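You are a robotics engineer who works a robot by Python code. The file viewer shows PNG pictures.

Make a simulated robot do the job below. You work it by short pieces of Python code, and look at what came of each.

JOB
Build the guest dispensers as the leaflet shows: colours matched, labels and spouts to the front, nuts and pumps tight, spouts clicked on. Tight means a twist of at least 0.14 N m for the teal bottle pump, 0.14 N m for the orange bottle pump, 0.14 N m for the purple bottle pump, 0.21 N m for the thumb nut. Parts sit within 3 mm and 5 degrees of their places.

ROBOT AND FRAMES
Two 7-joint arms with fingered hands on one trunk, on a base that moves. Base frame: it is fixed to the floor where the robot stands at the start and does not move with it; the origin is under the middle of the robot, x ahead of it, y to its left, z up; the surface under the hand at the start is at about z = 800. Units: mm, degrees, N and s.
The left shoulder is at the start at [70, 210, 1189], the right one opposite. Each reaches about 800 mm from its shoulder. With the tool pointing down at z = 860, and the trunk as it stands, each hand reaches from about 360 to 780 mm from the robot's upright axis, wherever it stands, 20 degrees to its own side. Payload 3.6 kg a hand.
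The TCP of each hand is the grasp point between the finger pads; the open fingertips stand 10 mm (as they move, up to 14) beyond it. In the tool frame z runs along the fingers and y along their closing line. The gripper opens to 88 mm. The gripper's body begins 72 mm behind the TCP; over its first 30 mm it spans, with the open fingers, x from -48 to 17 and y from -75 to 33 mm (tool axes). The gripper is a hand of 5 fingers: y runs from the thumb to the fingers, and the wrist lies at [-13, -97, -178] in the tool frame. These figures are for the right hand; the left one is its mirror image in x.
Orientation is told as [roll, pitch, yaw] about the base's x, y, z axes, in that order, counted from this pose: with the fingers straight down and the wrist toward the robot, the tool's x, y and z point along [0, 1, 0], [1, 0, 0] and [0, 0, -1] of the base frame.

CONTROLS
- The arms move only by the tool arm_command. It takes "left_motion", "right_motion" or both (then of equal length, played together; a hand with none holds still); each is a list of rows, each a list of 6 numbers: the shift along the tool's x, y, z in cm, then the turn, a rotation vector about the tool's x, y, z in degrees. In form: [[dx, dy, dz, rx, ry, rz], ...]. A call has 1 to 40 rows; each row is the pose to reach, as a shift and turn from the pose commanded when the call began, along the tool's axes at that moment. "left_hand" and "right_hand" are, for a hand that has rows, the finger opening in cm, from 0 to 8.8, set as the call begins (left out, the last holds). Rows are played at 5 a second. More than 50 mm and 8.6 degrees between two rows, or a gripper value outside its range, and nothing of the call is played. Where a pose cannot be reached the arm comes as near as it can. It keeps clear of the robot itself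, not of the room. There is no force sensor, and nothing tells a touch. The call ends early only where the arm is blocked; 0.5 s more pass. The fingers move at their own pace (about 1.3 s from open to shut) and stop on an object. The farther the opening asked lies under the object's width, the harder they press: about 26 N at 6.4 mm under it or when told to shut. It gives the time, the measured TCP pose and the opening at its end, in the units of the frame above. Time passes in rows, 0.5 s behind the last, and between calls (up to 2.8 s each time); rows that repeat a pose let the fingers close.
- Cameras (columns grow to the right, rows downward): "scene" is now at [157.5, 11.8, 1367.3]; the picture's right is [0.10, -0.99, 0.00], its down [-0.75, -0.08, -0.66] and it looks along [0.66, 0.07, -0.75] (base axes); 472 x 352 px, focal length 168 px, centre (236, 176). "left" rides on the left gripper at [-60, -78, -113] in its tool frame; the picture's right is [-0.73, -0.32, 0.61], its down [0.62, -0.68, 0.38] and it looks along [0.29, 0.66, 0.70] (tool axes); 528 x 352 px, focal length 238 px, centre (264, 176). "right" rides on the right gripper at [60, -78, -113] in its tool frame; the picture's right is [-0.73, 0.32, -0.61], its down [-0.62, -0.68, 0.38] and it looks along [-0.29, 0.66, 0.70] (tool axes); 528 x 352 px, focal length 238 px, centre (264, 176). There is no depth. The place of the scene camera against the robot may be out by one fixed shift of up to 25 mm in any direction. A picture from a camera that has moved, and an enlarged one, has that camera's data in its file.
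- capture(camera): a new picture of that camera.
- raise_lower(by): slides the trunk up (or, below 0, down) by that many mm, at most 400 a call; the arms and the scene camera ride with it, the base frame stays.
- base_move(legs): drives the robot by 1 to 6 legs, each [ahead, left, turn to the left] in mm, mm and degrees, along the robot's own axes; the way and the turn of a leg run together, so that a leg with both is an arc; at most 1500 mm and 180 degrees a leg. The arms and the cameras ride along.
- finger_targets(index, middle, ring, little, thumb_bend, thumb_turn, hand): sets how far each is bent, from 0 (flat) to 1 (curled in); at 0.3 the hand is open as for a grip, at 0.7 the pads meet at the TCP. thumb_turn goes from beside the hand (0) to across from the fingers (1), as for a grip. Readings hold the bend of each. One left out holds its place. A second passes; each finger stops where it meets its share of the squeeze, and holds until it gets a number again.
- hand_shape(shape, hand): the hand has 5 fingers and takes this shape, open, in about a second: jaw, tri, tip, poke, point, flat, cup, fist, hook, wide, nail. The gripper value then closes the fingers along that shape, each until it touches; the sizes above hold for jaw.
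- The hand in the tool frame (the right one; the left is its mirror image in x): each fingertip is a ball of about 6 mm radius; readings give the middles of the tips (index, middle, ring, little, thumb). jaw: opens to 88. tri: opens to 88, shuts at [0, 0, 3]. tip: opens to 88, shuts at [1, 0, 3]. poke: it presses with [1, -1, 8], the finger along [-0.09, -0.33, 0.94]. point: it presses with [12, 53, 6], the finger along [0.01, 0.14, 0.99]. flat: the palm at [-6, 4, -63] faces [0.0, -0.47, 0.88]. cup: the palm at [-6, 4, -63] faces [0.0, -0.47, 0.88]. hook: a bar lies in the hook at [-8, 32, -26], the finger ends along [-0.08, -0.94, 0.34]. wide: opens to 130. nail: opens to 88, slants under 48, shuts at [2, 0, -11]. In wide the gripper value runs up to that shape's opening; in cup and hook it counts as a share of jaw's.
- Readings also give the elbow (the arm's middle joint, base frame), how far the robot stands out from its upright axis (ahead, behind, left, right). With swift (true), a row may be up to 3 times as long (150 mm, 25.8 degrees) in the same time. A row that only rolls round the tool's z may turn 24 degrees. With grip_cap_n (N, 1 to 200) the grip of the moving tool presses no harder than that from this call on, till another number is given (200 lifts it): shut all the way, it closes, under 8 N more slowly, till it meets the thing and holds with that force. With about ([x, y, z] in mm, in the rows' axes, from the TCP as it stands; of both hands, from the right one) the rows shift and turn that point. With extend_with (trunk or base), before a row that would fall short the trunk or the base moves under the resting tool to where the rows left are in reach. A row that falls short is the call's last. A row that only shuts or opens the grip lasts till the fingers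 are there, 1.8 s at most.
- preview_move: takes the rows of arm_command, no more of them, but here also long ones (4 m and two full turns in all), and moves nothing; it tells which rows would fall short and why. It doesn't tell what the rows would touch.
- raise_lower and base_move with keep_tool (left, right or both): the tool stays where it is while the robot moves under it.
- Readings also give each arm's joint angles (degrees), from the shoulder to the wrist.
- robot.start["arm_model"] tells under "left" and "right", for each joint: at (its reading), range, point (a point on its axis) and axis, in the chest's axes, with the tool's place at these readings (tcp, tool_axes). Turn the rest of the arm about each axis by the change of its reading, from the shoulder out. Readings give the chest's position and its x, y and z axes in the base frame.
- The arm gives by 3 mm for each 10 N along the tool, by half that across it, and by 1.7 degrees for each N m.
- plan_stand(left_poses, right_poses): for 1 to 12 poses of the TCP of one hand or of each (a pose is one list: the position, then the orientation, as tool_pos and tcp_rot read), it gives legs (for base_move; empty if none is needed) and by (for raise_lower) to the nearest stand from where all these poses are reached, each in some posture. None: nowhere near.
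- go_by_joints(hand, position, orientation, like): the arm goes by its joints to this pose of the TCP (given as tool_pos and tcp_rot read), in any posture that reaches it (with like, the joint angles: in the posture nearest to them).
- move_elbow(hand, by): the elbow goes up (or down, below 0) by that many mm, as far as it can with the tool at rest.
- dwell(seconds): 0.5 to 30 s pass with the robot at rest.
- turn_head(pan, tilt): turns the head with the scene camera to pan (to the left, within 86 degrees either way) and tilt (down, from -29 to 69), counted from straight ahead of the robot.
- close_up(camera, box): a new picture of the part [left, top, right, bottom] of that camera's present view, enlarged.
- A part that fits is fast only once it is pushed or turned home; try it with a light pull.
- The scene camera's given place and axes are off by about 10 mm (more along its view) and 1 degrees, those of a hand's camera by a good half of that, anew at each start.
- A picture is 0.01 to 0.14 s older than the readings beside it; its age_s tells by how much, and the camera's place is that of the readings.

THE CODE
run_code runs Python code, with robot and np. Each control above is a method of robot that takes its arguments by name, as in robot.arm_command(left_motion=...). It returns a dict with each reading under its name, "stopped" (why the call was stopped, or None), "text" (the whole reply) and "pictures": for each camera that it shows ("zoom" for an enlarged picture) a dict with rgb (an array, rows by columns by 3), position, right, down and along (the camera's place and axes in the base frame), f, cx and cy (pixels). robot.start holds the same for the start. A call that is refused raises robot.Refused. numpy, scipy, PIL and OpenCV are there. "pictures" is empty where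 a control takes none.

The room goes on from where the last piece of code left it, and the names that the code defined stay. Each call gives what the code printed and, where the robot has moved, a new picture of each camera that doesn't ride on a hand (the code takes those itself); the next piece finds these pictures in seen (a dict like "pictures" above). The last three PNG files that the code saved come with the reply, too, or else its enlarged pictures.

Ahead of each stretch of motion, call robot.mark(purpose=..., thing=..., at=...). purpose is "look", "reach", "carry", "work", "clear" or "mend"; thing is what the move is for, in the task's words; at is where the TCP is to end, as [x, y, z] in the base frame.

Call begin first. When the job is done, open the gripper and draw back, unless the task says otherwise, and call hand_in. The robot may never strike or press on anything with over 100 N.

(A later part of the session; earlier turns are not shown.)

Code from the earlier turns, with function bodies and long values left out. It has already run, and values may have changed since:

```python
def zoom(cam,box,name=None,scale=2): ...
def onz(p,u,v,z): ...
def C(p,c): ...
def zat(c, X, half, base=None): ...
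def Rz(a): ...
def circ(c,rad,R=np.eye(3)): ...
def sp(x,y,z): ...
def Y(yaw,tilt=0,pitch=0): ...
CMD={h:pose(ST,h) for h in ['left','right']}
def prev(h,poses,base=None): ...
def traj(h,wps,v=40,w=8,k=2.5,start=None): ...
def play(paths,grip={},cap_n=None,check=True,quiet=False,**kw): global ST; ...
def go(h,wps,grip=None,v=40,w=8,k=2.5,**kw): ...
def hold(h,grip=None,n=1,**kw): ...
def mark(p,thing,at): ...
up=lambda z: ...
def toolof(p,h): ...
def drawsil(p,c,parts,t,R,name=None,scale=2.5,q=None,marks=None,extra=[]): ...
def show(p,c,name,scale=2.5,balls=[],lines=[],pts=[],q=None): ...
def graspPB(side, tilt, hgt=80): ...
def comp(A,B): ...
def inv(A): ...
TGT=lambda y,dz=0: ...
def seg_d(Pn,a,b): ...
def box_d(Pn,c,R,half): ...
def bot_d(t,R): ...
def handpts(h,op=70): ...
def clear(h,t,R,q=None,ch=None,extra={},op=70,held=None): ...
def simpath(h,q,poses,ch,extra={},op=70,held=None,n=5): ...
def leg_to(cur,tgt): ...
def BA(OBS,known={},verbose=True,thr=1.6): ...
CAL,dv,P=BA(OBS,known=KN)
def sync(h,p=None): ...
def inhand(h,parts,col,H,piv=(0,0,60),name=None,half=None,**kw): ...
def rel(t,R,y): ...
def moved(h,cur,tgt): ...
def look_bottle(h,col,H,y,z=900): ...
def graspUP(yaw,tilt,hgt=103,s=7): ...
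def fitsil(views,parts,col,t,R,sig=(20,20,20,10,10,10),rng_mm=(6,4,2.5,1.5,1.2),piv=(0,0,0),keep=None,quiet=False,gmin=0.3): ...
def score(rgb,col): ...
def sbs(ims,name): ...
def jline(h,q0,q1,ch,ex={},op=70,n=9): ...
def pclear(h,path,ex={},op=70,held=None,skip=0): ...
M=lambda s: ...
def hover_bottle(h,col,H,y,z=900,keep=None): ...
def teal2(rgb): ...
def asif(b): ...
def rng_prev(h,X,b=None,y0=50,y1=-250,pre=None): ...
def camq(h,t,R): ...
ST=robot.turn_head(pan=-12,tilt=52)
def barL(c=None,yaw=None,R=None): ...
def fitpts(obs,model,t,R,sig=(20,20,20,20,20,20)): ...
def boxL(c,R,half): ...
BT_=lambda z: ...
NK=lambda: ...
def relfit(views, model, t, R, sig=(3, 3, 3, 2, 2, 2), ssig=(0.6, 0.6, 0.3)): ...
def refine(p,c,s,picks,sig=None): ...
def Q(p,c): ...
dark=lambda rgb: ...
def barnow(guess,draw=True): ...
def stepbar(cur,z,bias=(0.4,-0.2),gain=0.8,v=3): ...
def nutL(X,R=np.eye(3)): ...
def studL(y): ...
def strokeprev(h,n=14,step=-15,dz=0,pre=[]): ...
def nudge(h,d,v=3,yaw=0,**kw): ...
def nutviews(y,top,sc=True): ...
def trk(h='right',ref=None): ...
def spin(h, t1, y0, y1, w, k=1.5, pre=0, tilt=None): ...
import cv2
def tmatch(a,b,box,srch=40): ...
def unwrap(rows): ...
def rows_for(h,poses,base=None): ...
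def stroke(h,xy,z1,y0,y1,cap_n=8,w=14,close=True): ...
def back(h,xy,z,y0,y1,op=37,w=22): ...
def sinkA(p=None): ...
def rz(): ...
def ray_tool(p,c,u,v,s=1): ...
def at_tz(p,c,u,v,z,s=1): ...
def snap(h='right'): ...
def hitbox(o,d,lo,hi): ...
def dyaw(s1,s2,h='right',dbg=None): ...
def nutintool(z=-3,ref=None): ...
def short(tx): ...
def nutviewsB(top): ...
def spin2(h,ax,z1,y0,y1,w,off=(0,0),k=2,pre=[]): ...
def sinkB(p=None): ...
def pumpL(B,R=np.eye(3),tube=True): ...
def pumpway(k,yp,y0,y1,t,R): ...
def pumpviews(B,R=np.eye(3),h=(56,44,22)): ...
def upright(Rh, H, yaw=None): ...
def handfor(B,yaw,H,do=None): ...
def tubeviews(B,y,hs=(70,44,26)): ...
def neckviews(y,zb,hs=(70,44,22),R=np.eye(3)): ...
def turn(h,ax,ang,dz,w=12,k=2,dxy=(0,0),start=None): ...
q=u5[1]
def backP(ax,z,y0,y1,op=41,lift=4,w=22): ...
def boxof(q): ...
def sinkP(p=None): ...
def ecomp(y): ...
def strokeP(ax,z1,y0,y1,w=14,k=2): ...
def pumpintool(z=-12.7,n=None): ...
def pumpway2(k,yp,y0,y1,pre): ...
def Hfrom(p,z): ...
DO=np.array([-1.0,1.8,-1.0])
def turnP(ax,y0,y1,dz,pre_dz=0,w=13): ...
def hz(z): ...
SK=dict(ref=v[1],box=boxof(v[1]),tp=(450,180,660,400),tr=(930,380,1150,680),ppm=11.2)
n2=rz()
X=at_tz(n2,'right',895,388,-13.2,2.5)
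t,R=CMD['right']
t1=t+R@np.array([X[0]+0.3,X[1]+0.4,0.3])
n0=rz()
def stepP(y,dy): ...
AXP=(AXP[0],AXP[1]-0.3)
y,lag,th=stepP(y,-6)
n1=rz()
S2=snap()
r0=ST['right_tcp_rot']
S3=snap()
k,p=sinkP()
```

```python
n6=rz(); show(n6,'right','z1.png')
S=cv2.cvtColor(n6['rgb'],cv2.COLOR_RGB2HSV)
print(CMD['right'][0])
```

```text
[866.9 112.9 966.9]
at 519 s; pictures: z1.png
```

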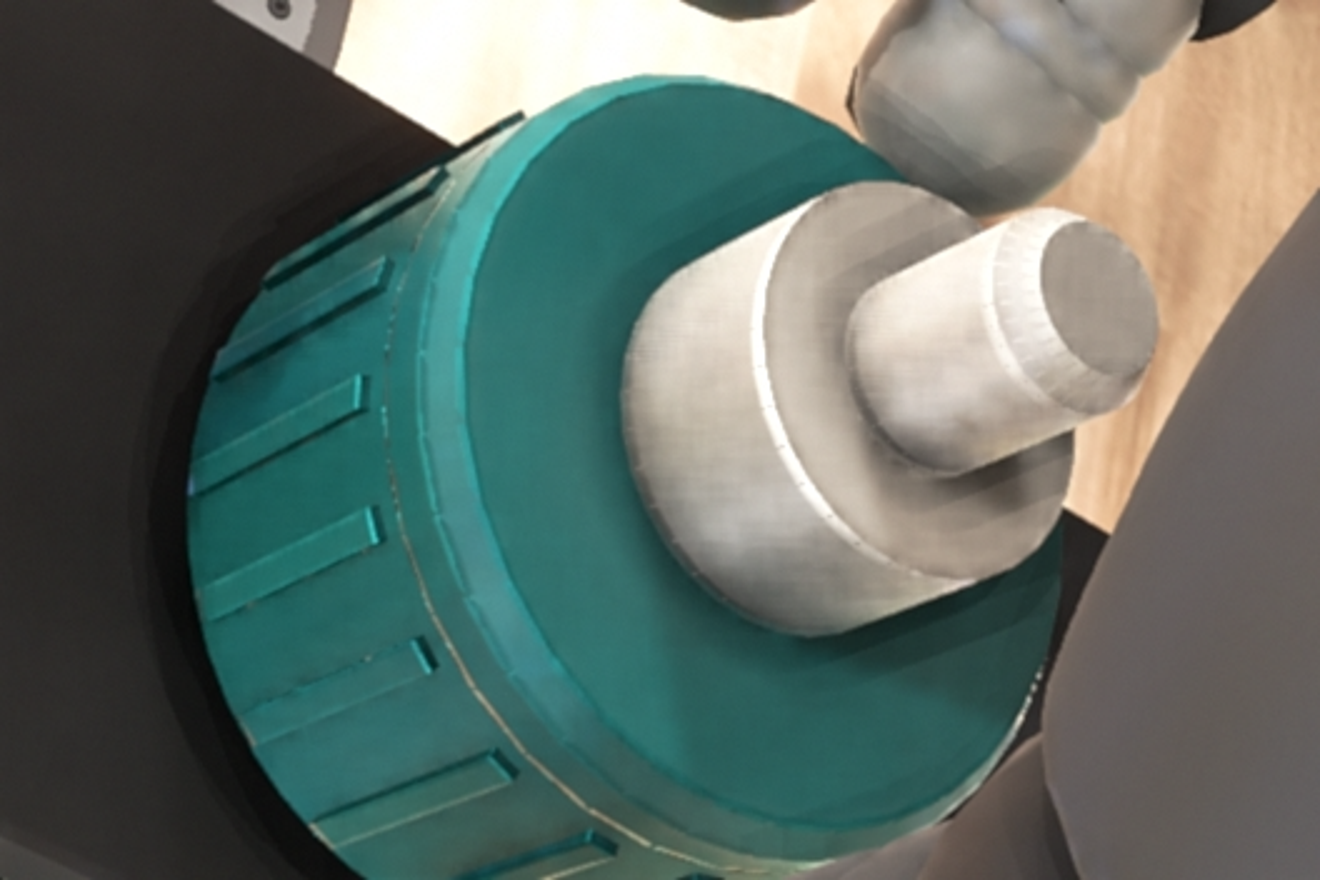

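```python
X=at_tz(n6,'right',919,381,-13.6,2.5); print(X)
t,R=CMD['right']; t1=t+R@np.array([X[0]+0.3,X[1]+0.4,-0.3]); AXP=tuple((t1-ecomp(-9))[:2]); print(t1)
mark('work','teal bottle pump',t1)
play({'right':[(t1,R)]*2},{'right':0},cap_n=18,quiet=True); print(ST['right_gripper_width'],ST['right_fingertips'])
if ST['right_gripper_width']>28: hold('right',0,1,quiet=True); print(ST['right_gripper_width'])
n0=rz(); y=-9
y,lag,th=stepP(y,-22)
n1=rz(); p=zoom('left',SK['box'])
show(n0,'right','z1.png');show(n1,'right','z2.png'); show(p,'left','z3.png')
```

```text
[ -1.4  -0.8 -13.6]
[866.3 111.9 967.2]
23.7 [[8.3, 17.9, 3.8], [-6.6, 17.0, 3.5], [-21.0, -5.2, -46.9], [-29.7, -7.0, -52.0], [0.0, -22.1, 3.1]]
yaw -31 lag 0.5 [7.5, 17.2, 3.6] [-7.8, 17.0, 3.4] [-4.1, -19.9, 3.1] 21.0
at 522 s; pictures: scene, z1.png, z2.png, z3.png
```

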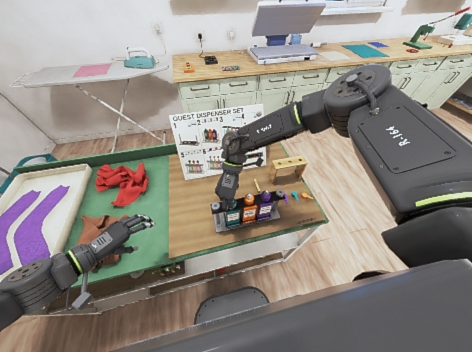

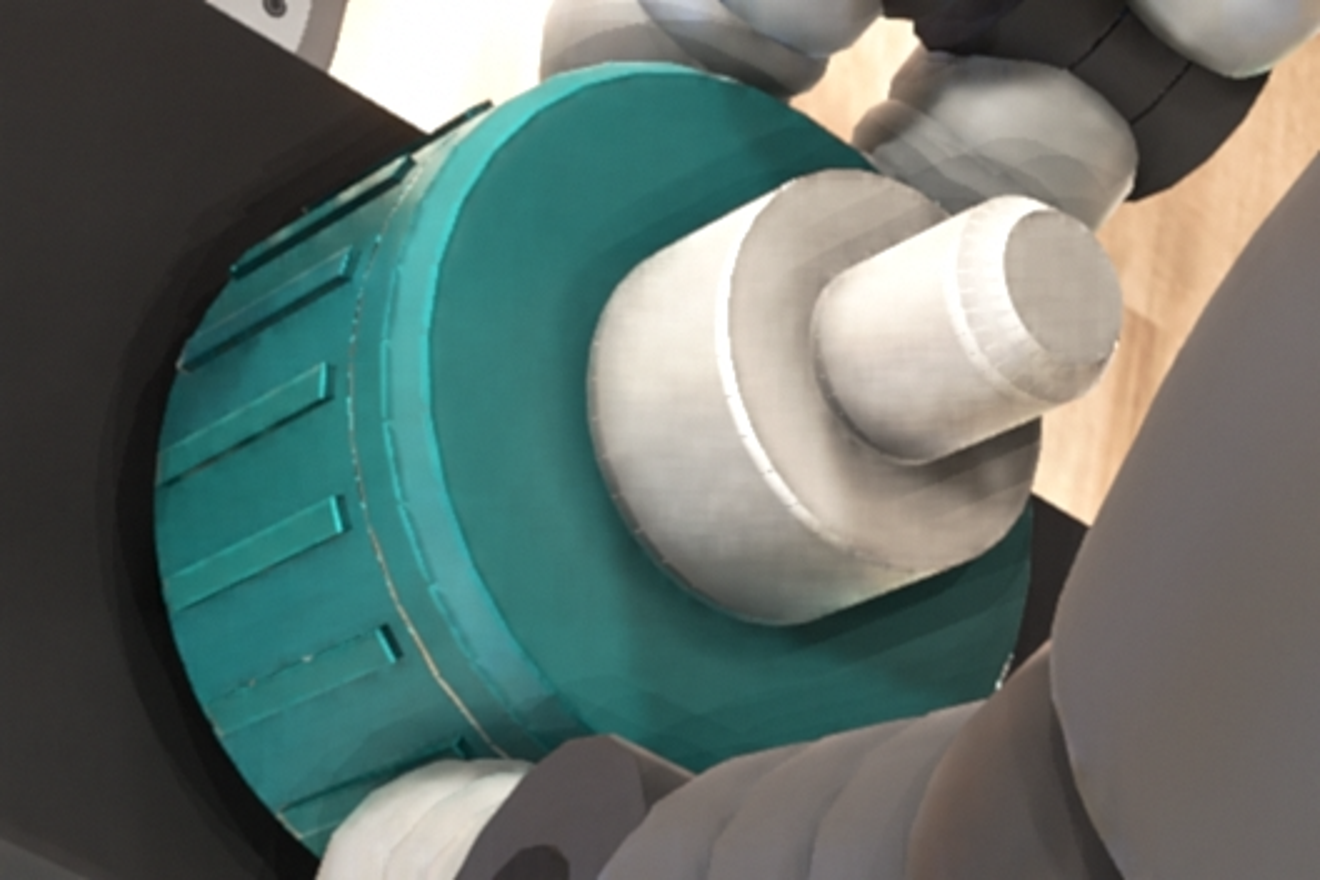

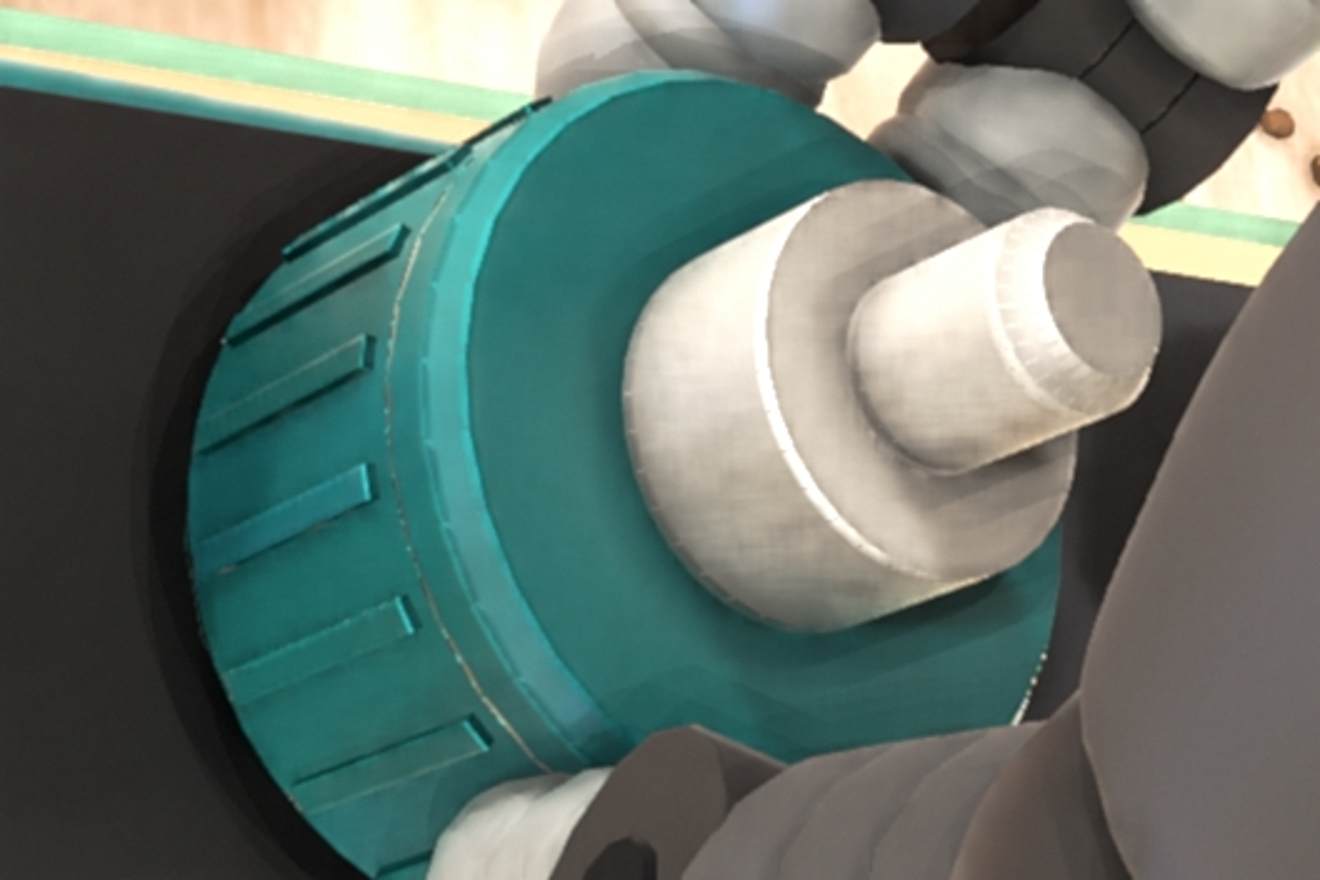

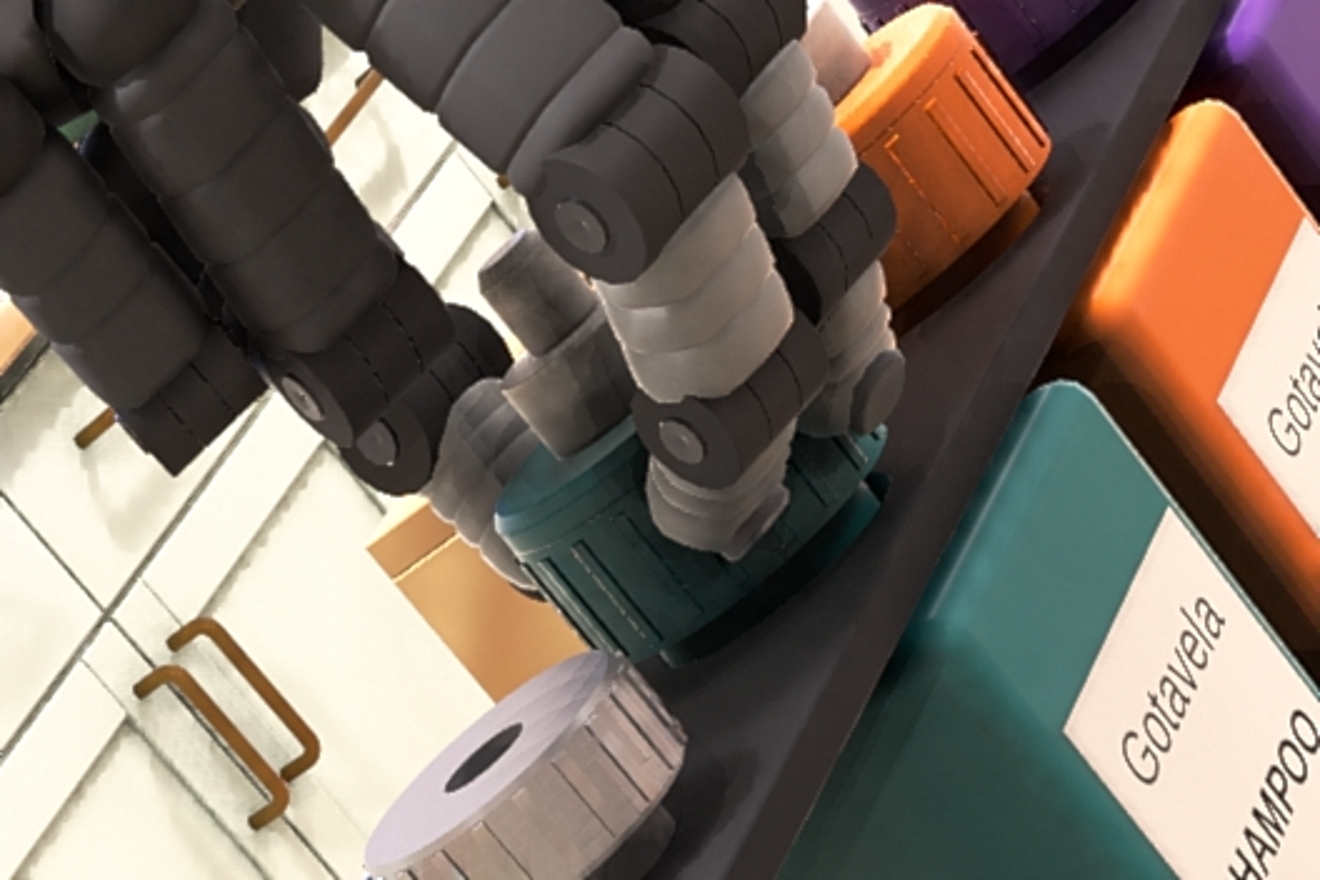

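```python
S2=snap(); r0=ST['right_tcp_rot']
mark('clear','teal bottle pump',ST['right_tool_pos'])
hold('right',46,2,quiet=True); S3=snap(); x=dyaw(S2,S3); print(r0,ST['right_tcp_rot'],ST['right_tool_pos'])
p=zoom('left',SK['box']); show(p,'left','z1.png')
print({k:P[k] for k in P})
for k in ('sp','st','so'): print(k,P[k])
a=zat('scene',np.array([812,410,820.]),24); show(a,'scene','z2.png')
```

```text
n [ 60   0  15 104] inl 0.68 shift [0.03, -0.21, 0.26] turn [-0.015, 0.063, -0.385] sd 0.003 -> 0.23 N m
[0.3, 0.0, -30.5] [0.2, 0.2, -30.9] [867.3, 109.3, 968.7]
{'i4': array([778.2, -24.2, 988.3]), 'm4': array([766.8, -16.6, 988.6]), 'PL': array([869.5,  56.6, 961.5]), 'PR': array([863.3, 292.4, 961.4]), 'bFR': array([942.3, 496.7, 811. ]), 'cBL': array([832.8,  38.9, 823.9]), 'cBR': array([825.6, 307.6, 823.2]), 'cFL': array([908.6,  41.7, 823.4]), 'cFR': array([900.6, 310.2, 823. ]), 'h1': array([728.7, 108.7, 830.6]), 'h2': array([727.1, 170.5, 830.3]), 'h3': array([725.2, 232.5, 830.3]), 'hL': array([730.1,  52.6, 830.8]), 'hR': array([723.6, 288.7, 830.9]), 'ko': array([ 438.2, -134.1,  955.5]), 'kp': array([791.7,   4.7, 956.2]), 'kt': array([ 611.8, -202.2,  943.6]), 'nA': array([896. , 375.7, 828.2]), 'nB': array([913.9, 449.6, 827.9]), 'rBL': array([677.3, 334.3, 927.4]), 'rBR': array([673.7, 483.5, 927.6]), 'rFL': array([727.1, 335.8, 927.6]), 'rFR': array([722.6, 485. , 927.9]), 'so': array([822.5, 455.7, 827.7]), 'sp': array([806.2, 362.9, 827.7]), 'st': array([804.6, 413.1, 827.2]), 'uo': array([701.6, 359.3, 966. ]), 'up': array([700. , 409.4, 965.7]), 'ut': array([698.5, 459.4, 965.7])}
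sp [806.2 362.9 827.7]
st [804.6 413.1 827.2]
so [822.5 455.7 827.7]
at 524 s; pictures: scene, z1.png, z2.png
```

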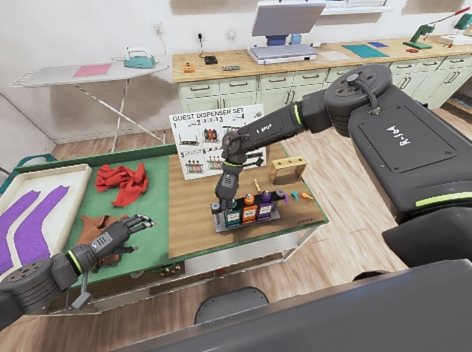

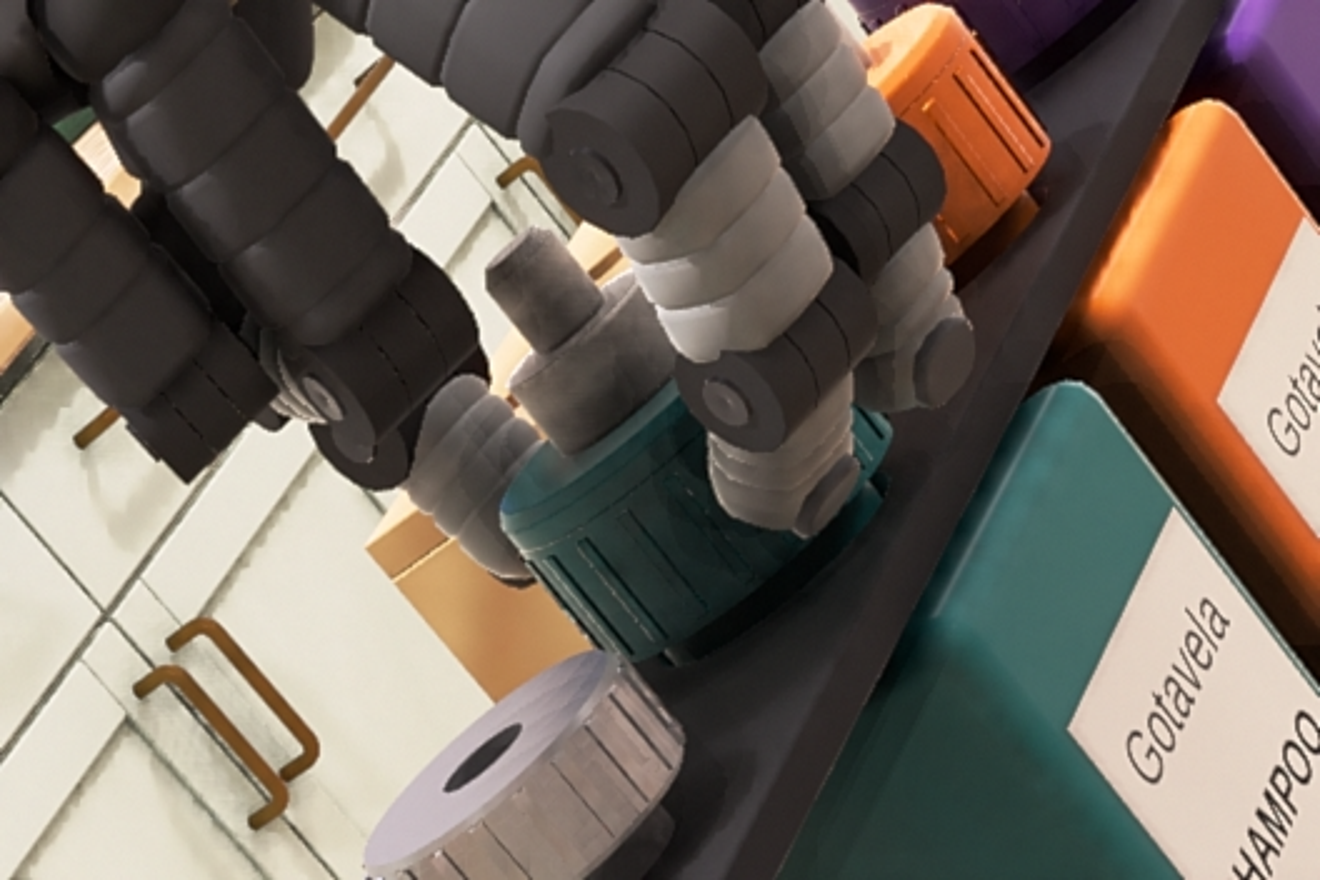

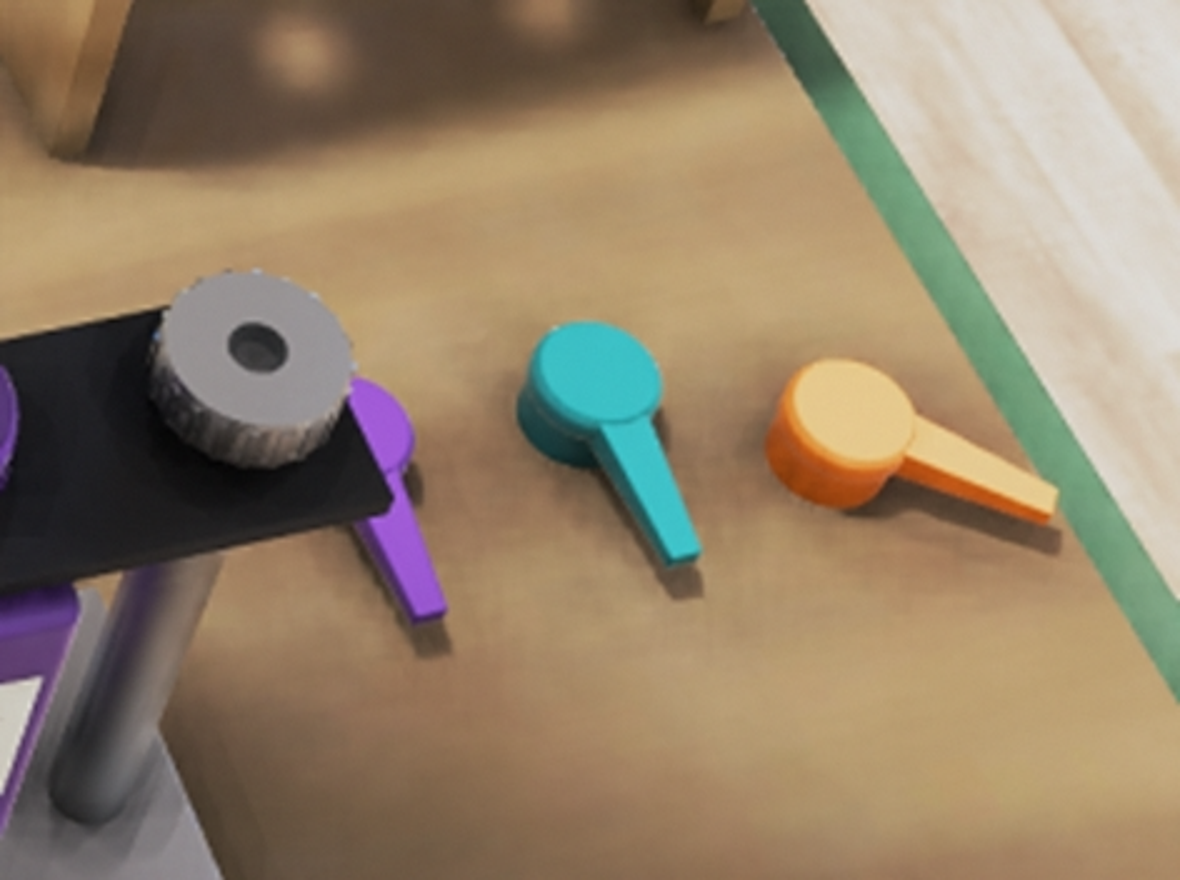

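```python
print(ST['right_joints'] if 'right_joints' in ST else [k for k in ST if 'right' in k])
am=robot.start['arm_model']['right']; print([(j['range']) for j in (am['joints'] if isinstance(am,dict) and 'joints' in am else am)] if True else am)
q=C(a,'scene')
def onz(q,u,v,z,s=2.5):
    d=q['along']+q['right']*(u/s-q['cx'])/q['f']+q['down']*(v/s-q['cy'])/q['f']; return q['position']+d*(z-q['position'][2])/d[2]
for k,h,tp in (('st',(597,372),(684,553)),('so',(852,410),(1053,502)),('sp',(347,428),(430,612))):
    A=onz(q,*h,827.6);B=onz(q,*tp,827.0); print(k,A,B,np.linalg.norm(B-A),np.degrees(np.arctan2(*(B-A)[1::-1])))
```

```text
['right_tool_pos', 'right_tcp_rot', 'right_gripper_width', 'right_shape', 'right_bend', 'right_fingertips', 'right_joint angles', 'right_elbow', "right joints allow a turn about the tool's z of"]
Traceback (most recent call last):
  File "code207", line 2, in <module>
    am=robot.start['arm_model']['right']; print([(j['range']) for j in (am['joints'] if isinstance(am,dict) and 'joints' in am else am)] if True else am)
                                                  ~^^^^^^^^^
TypeError: string indices must be integers, not 'str'
at 524 s; pictures: none, as the robot has not moved
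```

```python
print(ST['right_joint angles'],ST['right_elbow'],ST["right joints allow a turn about the tool's z of"])
print(str(am)[:1200])
q=C(a,'scene')
def onz(q,u,v,z,s=2.5):
    d=q['along']+q['right']*(u/s-q['cx'])/q['f']+q['down']*(v/s-q['cy'])/q['f']; return q['position']+d*(z-q['position'][2])/d[2]
for k,h,tp in (('st',(597,372),(684,553)),('so',(852,410),(1053,502)),('sp',(347,428),(430,612))):
    A=onz(q,*h,827.6);B=onz(q,*tp,827.0); print(k,A,B,np.linalg.norm(B-A),np.degrees(np.arctan2(*(B-A)[1::-1])))
```

```text
[94.5, 20.7, -129.4, 86.1, -37.8, 59.7, 67.3] [914.3, 339.3, 1322.8] [60.0, -280.0]
{'at': [122.37, 28.43, -117.43, 108.67, -104.66, 63.6, -95.27], 'range': [[-66.0, 170.0], [-23.0, 147.0], [-147.0, 147.0], [2.0, 144.0], [-164.0, 164.0], [-81.0, 81.0], [-172.0, 172.0]], 'point': [[67.0, -143.4, 0.2], [67.0, -211.3, 0.1], [135.3, -255.1, 43.6], [312.1, -334.7, 140.3], [369.4, -257.5, 123.6], [435.6, -80.8, 63.5], [468.9, -80.8, 19.7]], 'axis': [[0.0, -1.0, -0.0008], [0.5374, 0.0007, -0.8433], [0.7416, -0.4764, 0.4722], [-0.2921, 0.4044, 0.8667], [0.3347, 0.8921, -0.3035], [-0.7928, 0.0925, -0.6024], [0.6051, 0.0006, -0.7962]], 'slides': [False, False, False, False, False, False, False], 'tcp': [533.2, -68.1, -113.9], 'tool_axes': [[0.0002, 1.0, 0.0008], [1.0, -0.0002, 0.0041], [0.0041, 0.0008, -1.0]]}
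st [803.3 413.2 827.6] [842.2 412.7 827. ] 38.94601234448585 -0.7679400284853147
so [820.9 456.  827.6] [846.5 483.3 827. ] 37.37844245226601 46.89111195925256
sp [805.  362.9 827.6] [843.9 362.9 827. ] 38.92643625095063 0.0776338509966565
at 524 s; pictures: none, as the robot has not moved
```

```python
SPT={'st':(np.array([803.9,413.2]),-0.8,-62),'sp':(np.array([805.6,362.9]),0.0,62),'so':(np.array([821.6,455.9]),46.9,0)}
def spoutway(k,yrel,start,y0):
    c,a,ny=SPT[k]; yp=yrel+a; N=sp(0,ny,0); G=np.r_[c,0]
    ps=[(np.r_[start[:2],1030],Y(y0))]
    for f in (0.25,0.5,0.75): ps.append((np.r_[start[:2]+(c-start[:2])*f,1035],Y(y0+(yp-y0)*f)))
    ps+=[(G+up(1000),Y(yp)),(G+up(920),Y(yp)),(G+up(860),Y(yp)),(G+up(824),Y(yp)),(G+up(900),Y(yp)),(G+up(1030),Y(yp)),((G+N)/2+up(1040),Y((yp+yrel)/2)),(N+up(1025),Y(yrel+1.65)),(N+up(992),Y(yrel+1.65))]
    return ps
t=CMD['right'][0]
for k in ('st','so','sp'):
    for yrel in (-115,-100,-90,-80,90,110,240,250,270):
        print(k,yrel,short(prev('right',spoutway(k,yrel,t,-31))))
```

```text
st -115 ok
st -100 ok
st -90 ok
st -80 ok
st 90 3, 4, 5 row 3: joint 3, 6 at its end (1 is at the shoulder
st 110 3, 4 row 3: joint 3, 6 at its end (1 is at the shoulder
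st 240 5, 6, 7, 8, 9, 10, 11, 12 row 5: joint 7 at its end (1 is at the shoulder)
st 250 5, 6, 7, 8, 9, 10, 11, 12 row 5: joint 3, 7 at its end (1 is at the shoulder
st 270 5, 6, 7, 8, 9, 10, 11, 12, 13 row 5: joint 3, 7 at its end (1 is at the shoulder
so -115 12 row 12: joint 7 at its end (1 is at the shoulder)
so -100 5, 7, 8, 9, 10 row 5: joint 3, 6 at its end (1 is at the shoulder
so -90 5, 6, 7, 8, 9, 10 row 5: joint 3, 6 at its end (1 is at the shoulder
so -80 5, 6, 7, 8, 9, 10, 11 row 5: joint 3, 6 at its end (1 is at the shoulder
so 90 4 row 4: joint 3, 6 at its end (1 is at the shoulder
so 110 ok
so 240 5, 6, 7, 8, 9, 10, 11, 12 row 5: joint 7 at its end (1 is at the shoulder)
so 250 4, 5, 6, 7, 8, 9, 10, 11, 12, 13 row 4: joint 3, 7 at its end (1 is at the shoulder
so 270 4, 5, 6, 7, 8, 9, 10, 11, 12, 13 row 4: joint 3, 7 at its end (1 is at the shoulder
sp -115 ok
sp -100 ok
sp -90 ok
sp -80 ok
sp 90 4 row 4: joint 3, 6 at its end (1 is at the shoulder
sp 110 ok
sp 240 5, 6, 7, 8, 9, 10, 11, 12, 13 row 5: joint 7 at its end (1 is at the shoulder)
sp 250 5, 6, 7, 8, 9, 10, 11, 12, 13 row 5: joint 3, 7 at its end (1 is at the shoulder
sp 270 5, 6, 7, 8, 9, 10, 11, 12, 13 row 5: joint 3, 7 at its end (1 is at the shoulder
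at 524 s; pictures: scene
```

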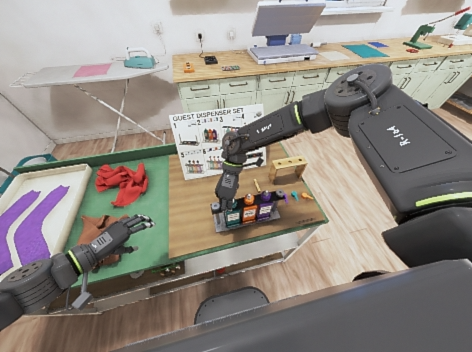

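```python
def spoutL(B,R):
    B=np.array(B,float); z=R[:,2]; f=lambda *p:B+R@np.array(p,float)
    return [circ(B,11,R),circ(B+z*16,11,R),np.array([f(10,-5,16),f(39,-3.5,15.5),f(39,3.5,15.5),f(10,5,16)]),np.array([f(0,0,16),f(39,0,15.5)])]
def spoutviews(B,R,hs=(70,44,22)):
    L=spoutL(B,R); X=np.array(B)+R@[10,0,8]
    a=zat('right',X,hs[0]); b=zat('left',X,hs[1]); c=zat('scene',X,hs[2])
    show(a,'right','z1.png',lines=L);show(b,'left','z2.png',lines=L);show(c,'scene','z3.png',lines=L); return a,b,c
t=CMD['right'][0]; c=SPT['sp'][0]; G=np.r_[c,0]+DO
wps=[(t+up(22),Y(-31),18),(t+up(48),Y(-35),25),(np.array([835,250,1035.]),Y(-60)),(G+up(1015)+[-4,0,0],Y(-82)),(G+up(940)+[-3,3,0],Y(-90)),(G+up(875),Y(-90),30),(G+up(848),Y(-90),14)]
pa=traj('right',wps,40,8,2.5); print(len(pa),short(prev('right',pa+[(G+up(824),Y(-90))])))
mark('reach','purple spout',np.r_[c,824])
r=play({'right':pa},{'right':46},quiet=True); print(r['stopped'],ST['right_tool_pos'],ST['right_tcp_rot'],ST['right_joint angles'])
v=spoutviews(np.r_[c,811.6],Rz(0))
```

```text
18 ok
None [805.4, 361.0, 847.0] [-0.1, 0.1, -89.9] [69.9, 49.3, -118.1, 60.6, -29.4, 50.2, 66.3]
at 529 s; pictures: scene, z1.png, z2.png, z3.png
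```

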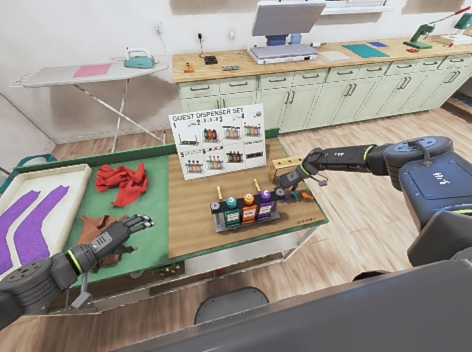

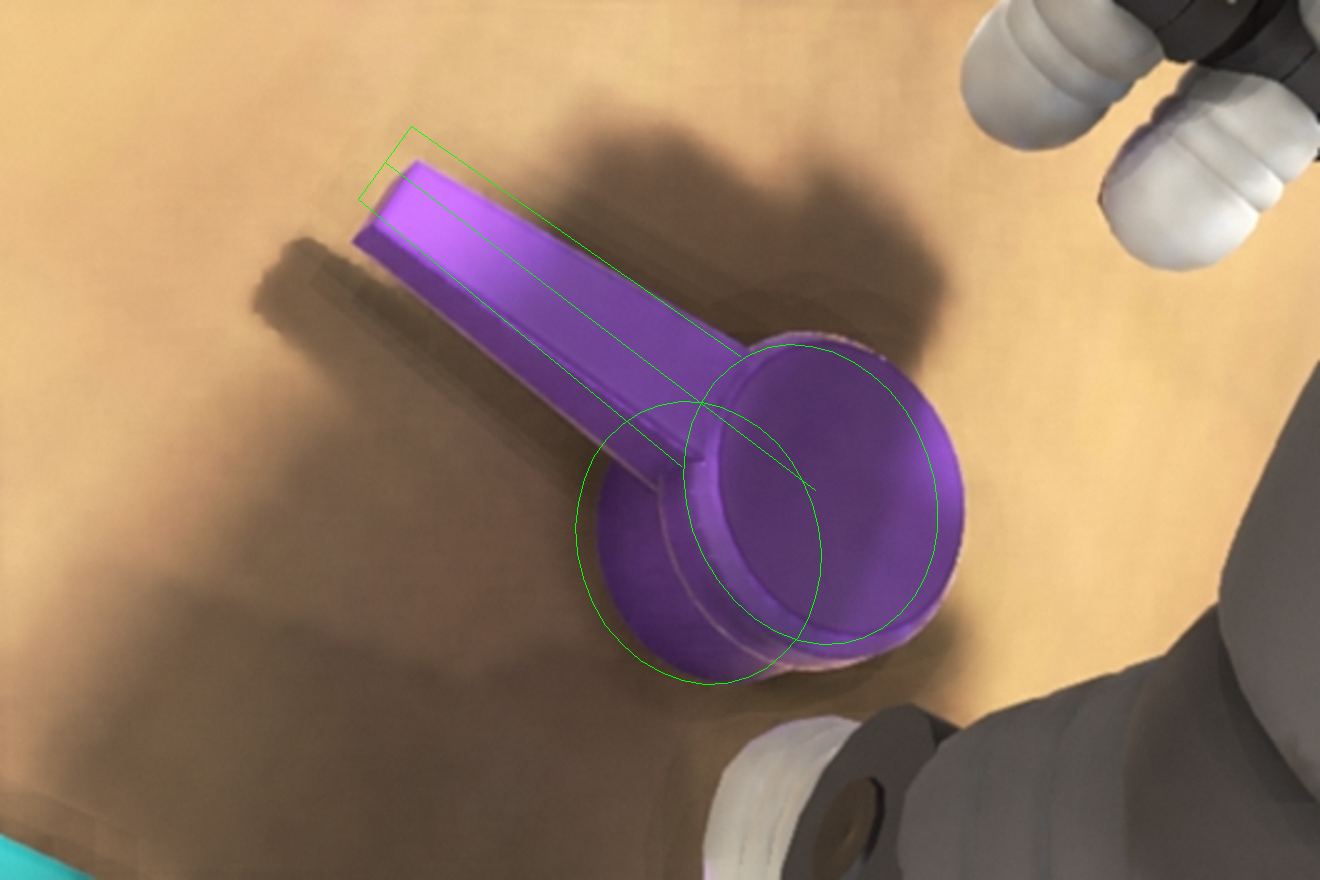

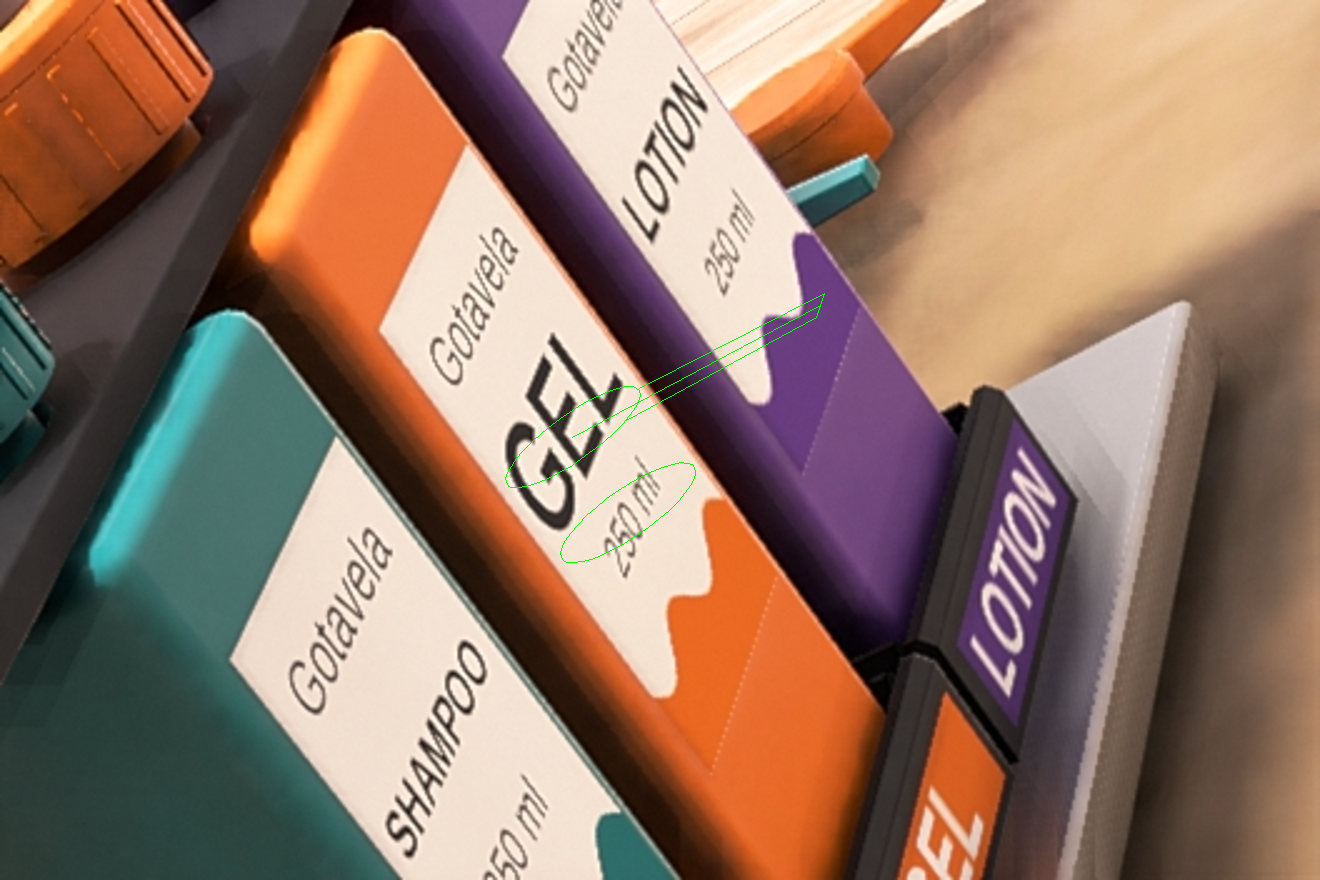

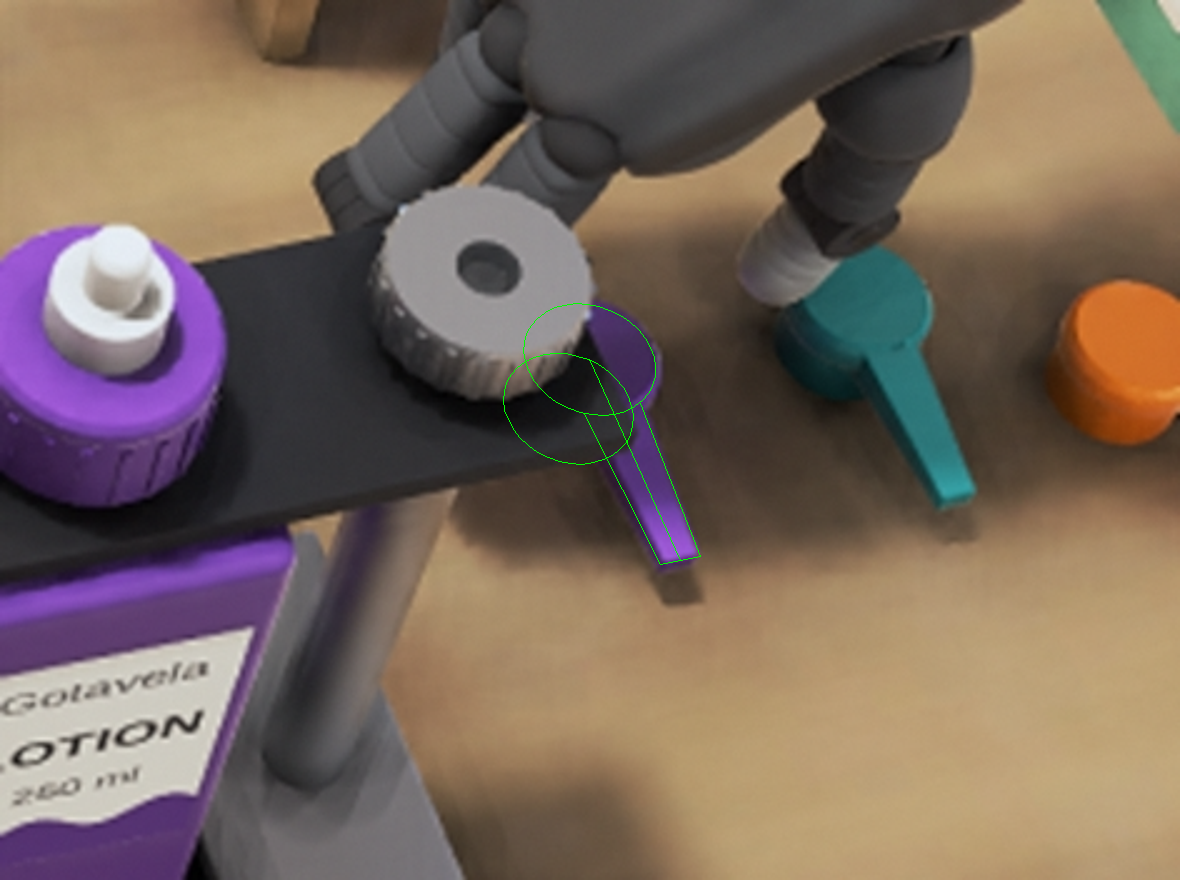

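```python
qr=C(v[0],'right'); qs=C(v[2],'scene')
A=onz(qr,840,489,827.6); print('top',A)
for z in (827.6,826,825,824,823):
    B1=onz(qr,417,160,z);B2=onz(qr,373,222,z);B=(B1+B2)/2; Bs=onz(qs,680,560,z); print(z,B,np.linalg.norm(B1-B2).round(1),Bs,np.degrees(np.arctan2(*(B-A)[1::-1])).round(1),np.degrees(np.arctan2(*(B1-B2)[1::-1])).round(1))
for z in (826.5,825.5):
    R1=onz(qr,748,350,z);R2=onz(qr,697,458,z); print(R1,R2)
print([ (onz(qr,u,w,827.6)-A).round(1) for u,w in ((720,470),(960,505),(815,342),(860,637))])
print([ (onz(qr,u,w,811.6)-A).round(1) for u,w in ((598,520),(640,630),(740,683))])
T=toolof(v[0],'right'); print(T[0], T[1].T@(A-T[0]))
```

```text
top [803.9 361.5 827.6]
827.6 [843.  364.4 827.6] 5.8 [844.8 362.6 827.6] 4.3 -89.9
826 [842.8 363.5 826. ] 5.9 [844.  363.4 826. ] 2.9 -89.9
825 [842.7 362.9 825. ] 5.9 [843.5 363.8 825. ] 2.0 -89.9
824 [842.5 362.3 824. ] 6.0 [843.1 364.3 824. ] 1.2 -89.9
823 [842.4 361.7 823. ] 6.0 [842.6 364.8 823. ] 0.3 -89.9
[815.  356.3 826.5] [814.5 366.  826.5]
[814.6 355.7 825.5] [814.1 365.5 825.5]
[array([9. , 4.8, 0. ]), array([-9.6, -5.3,  0. ]), array([ 7. , -8.7,  0. ]), array([-6.4,  8.6,  0. ])]
[array([ 10. ,   5.3, -16. ]), array([  2.9,  10.4, -16. ]), array([ -6.4,   9.1, -16. ])]
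[805.1 361.5 848.2] [-1.2  0.  20.6]
at 529 s; pictures: none, as the robot has not moved
```

```python
def spoutL(B,R):
    B=np.array(B,float); z=R[:,2]; f=lambda *p:B+R@np.array(p,float)
    return [circ(B,11.2,R),circ(B+z*12,12,R),circ(B+z*16,10.5,R),np.array([f(10.6,-4.85,14),f(38.6,-3,11.4),f(38.6,3,11.4),f(10.6,4.85,14)])]
KM={'top':(0,0,16),'t+':(38.6,3,11.4),'t-':(38.6,-3,11.4),'tip':(38.6,0,11.4),'bot':(0,0,0)}
t,R=CMD['right']; t1=t+R@np.array([-1.1,0,23.2])
go('right',[(np.r_[t1[:2],t[2]-8],R),(t1,R)],grip=35,v=7,k=1.5,quiet=True); print(ST['right_tool_pos'],ST['right_fingertips'])
v=spoutviews(np.array([803.9,361.5,811.6]),Rz(0.2))
```

```text
[804.8, 362.4, 826.6] [[7.5, 22.5, 3.2], [-7.2, 23.6, 3.9], [-20.9, -6.3, -47.2], [-30.8, -7.4, -51.9], [0.2, -23.4, 3.3]]
at 530 s; pictures: scene, z1.png, z2.png, z3.png
```

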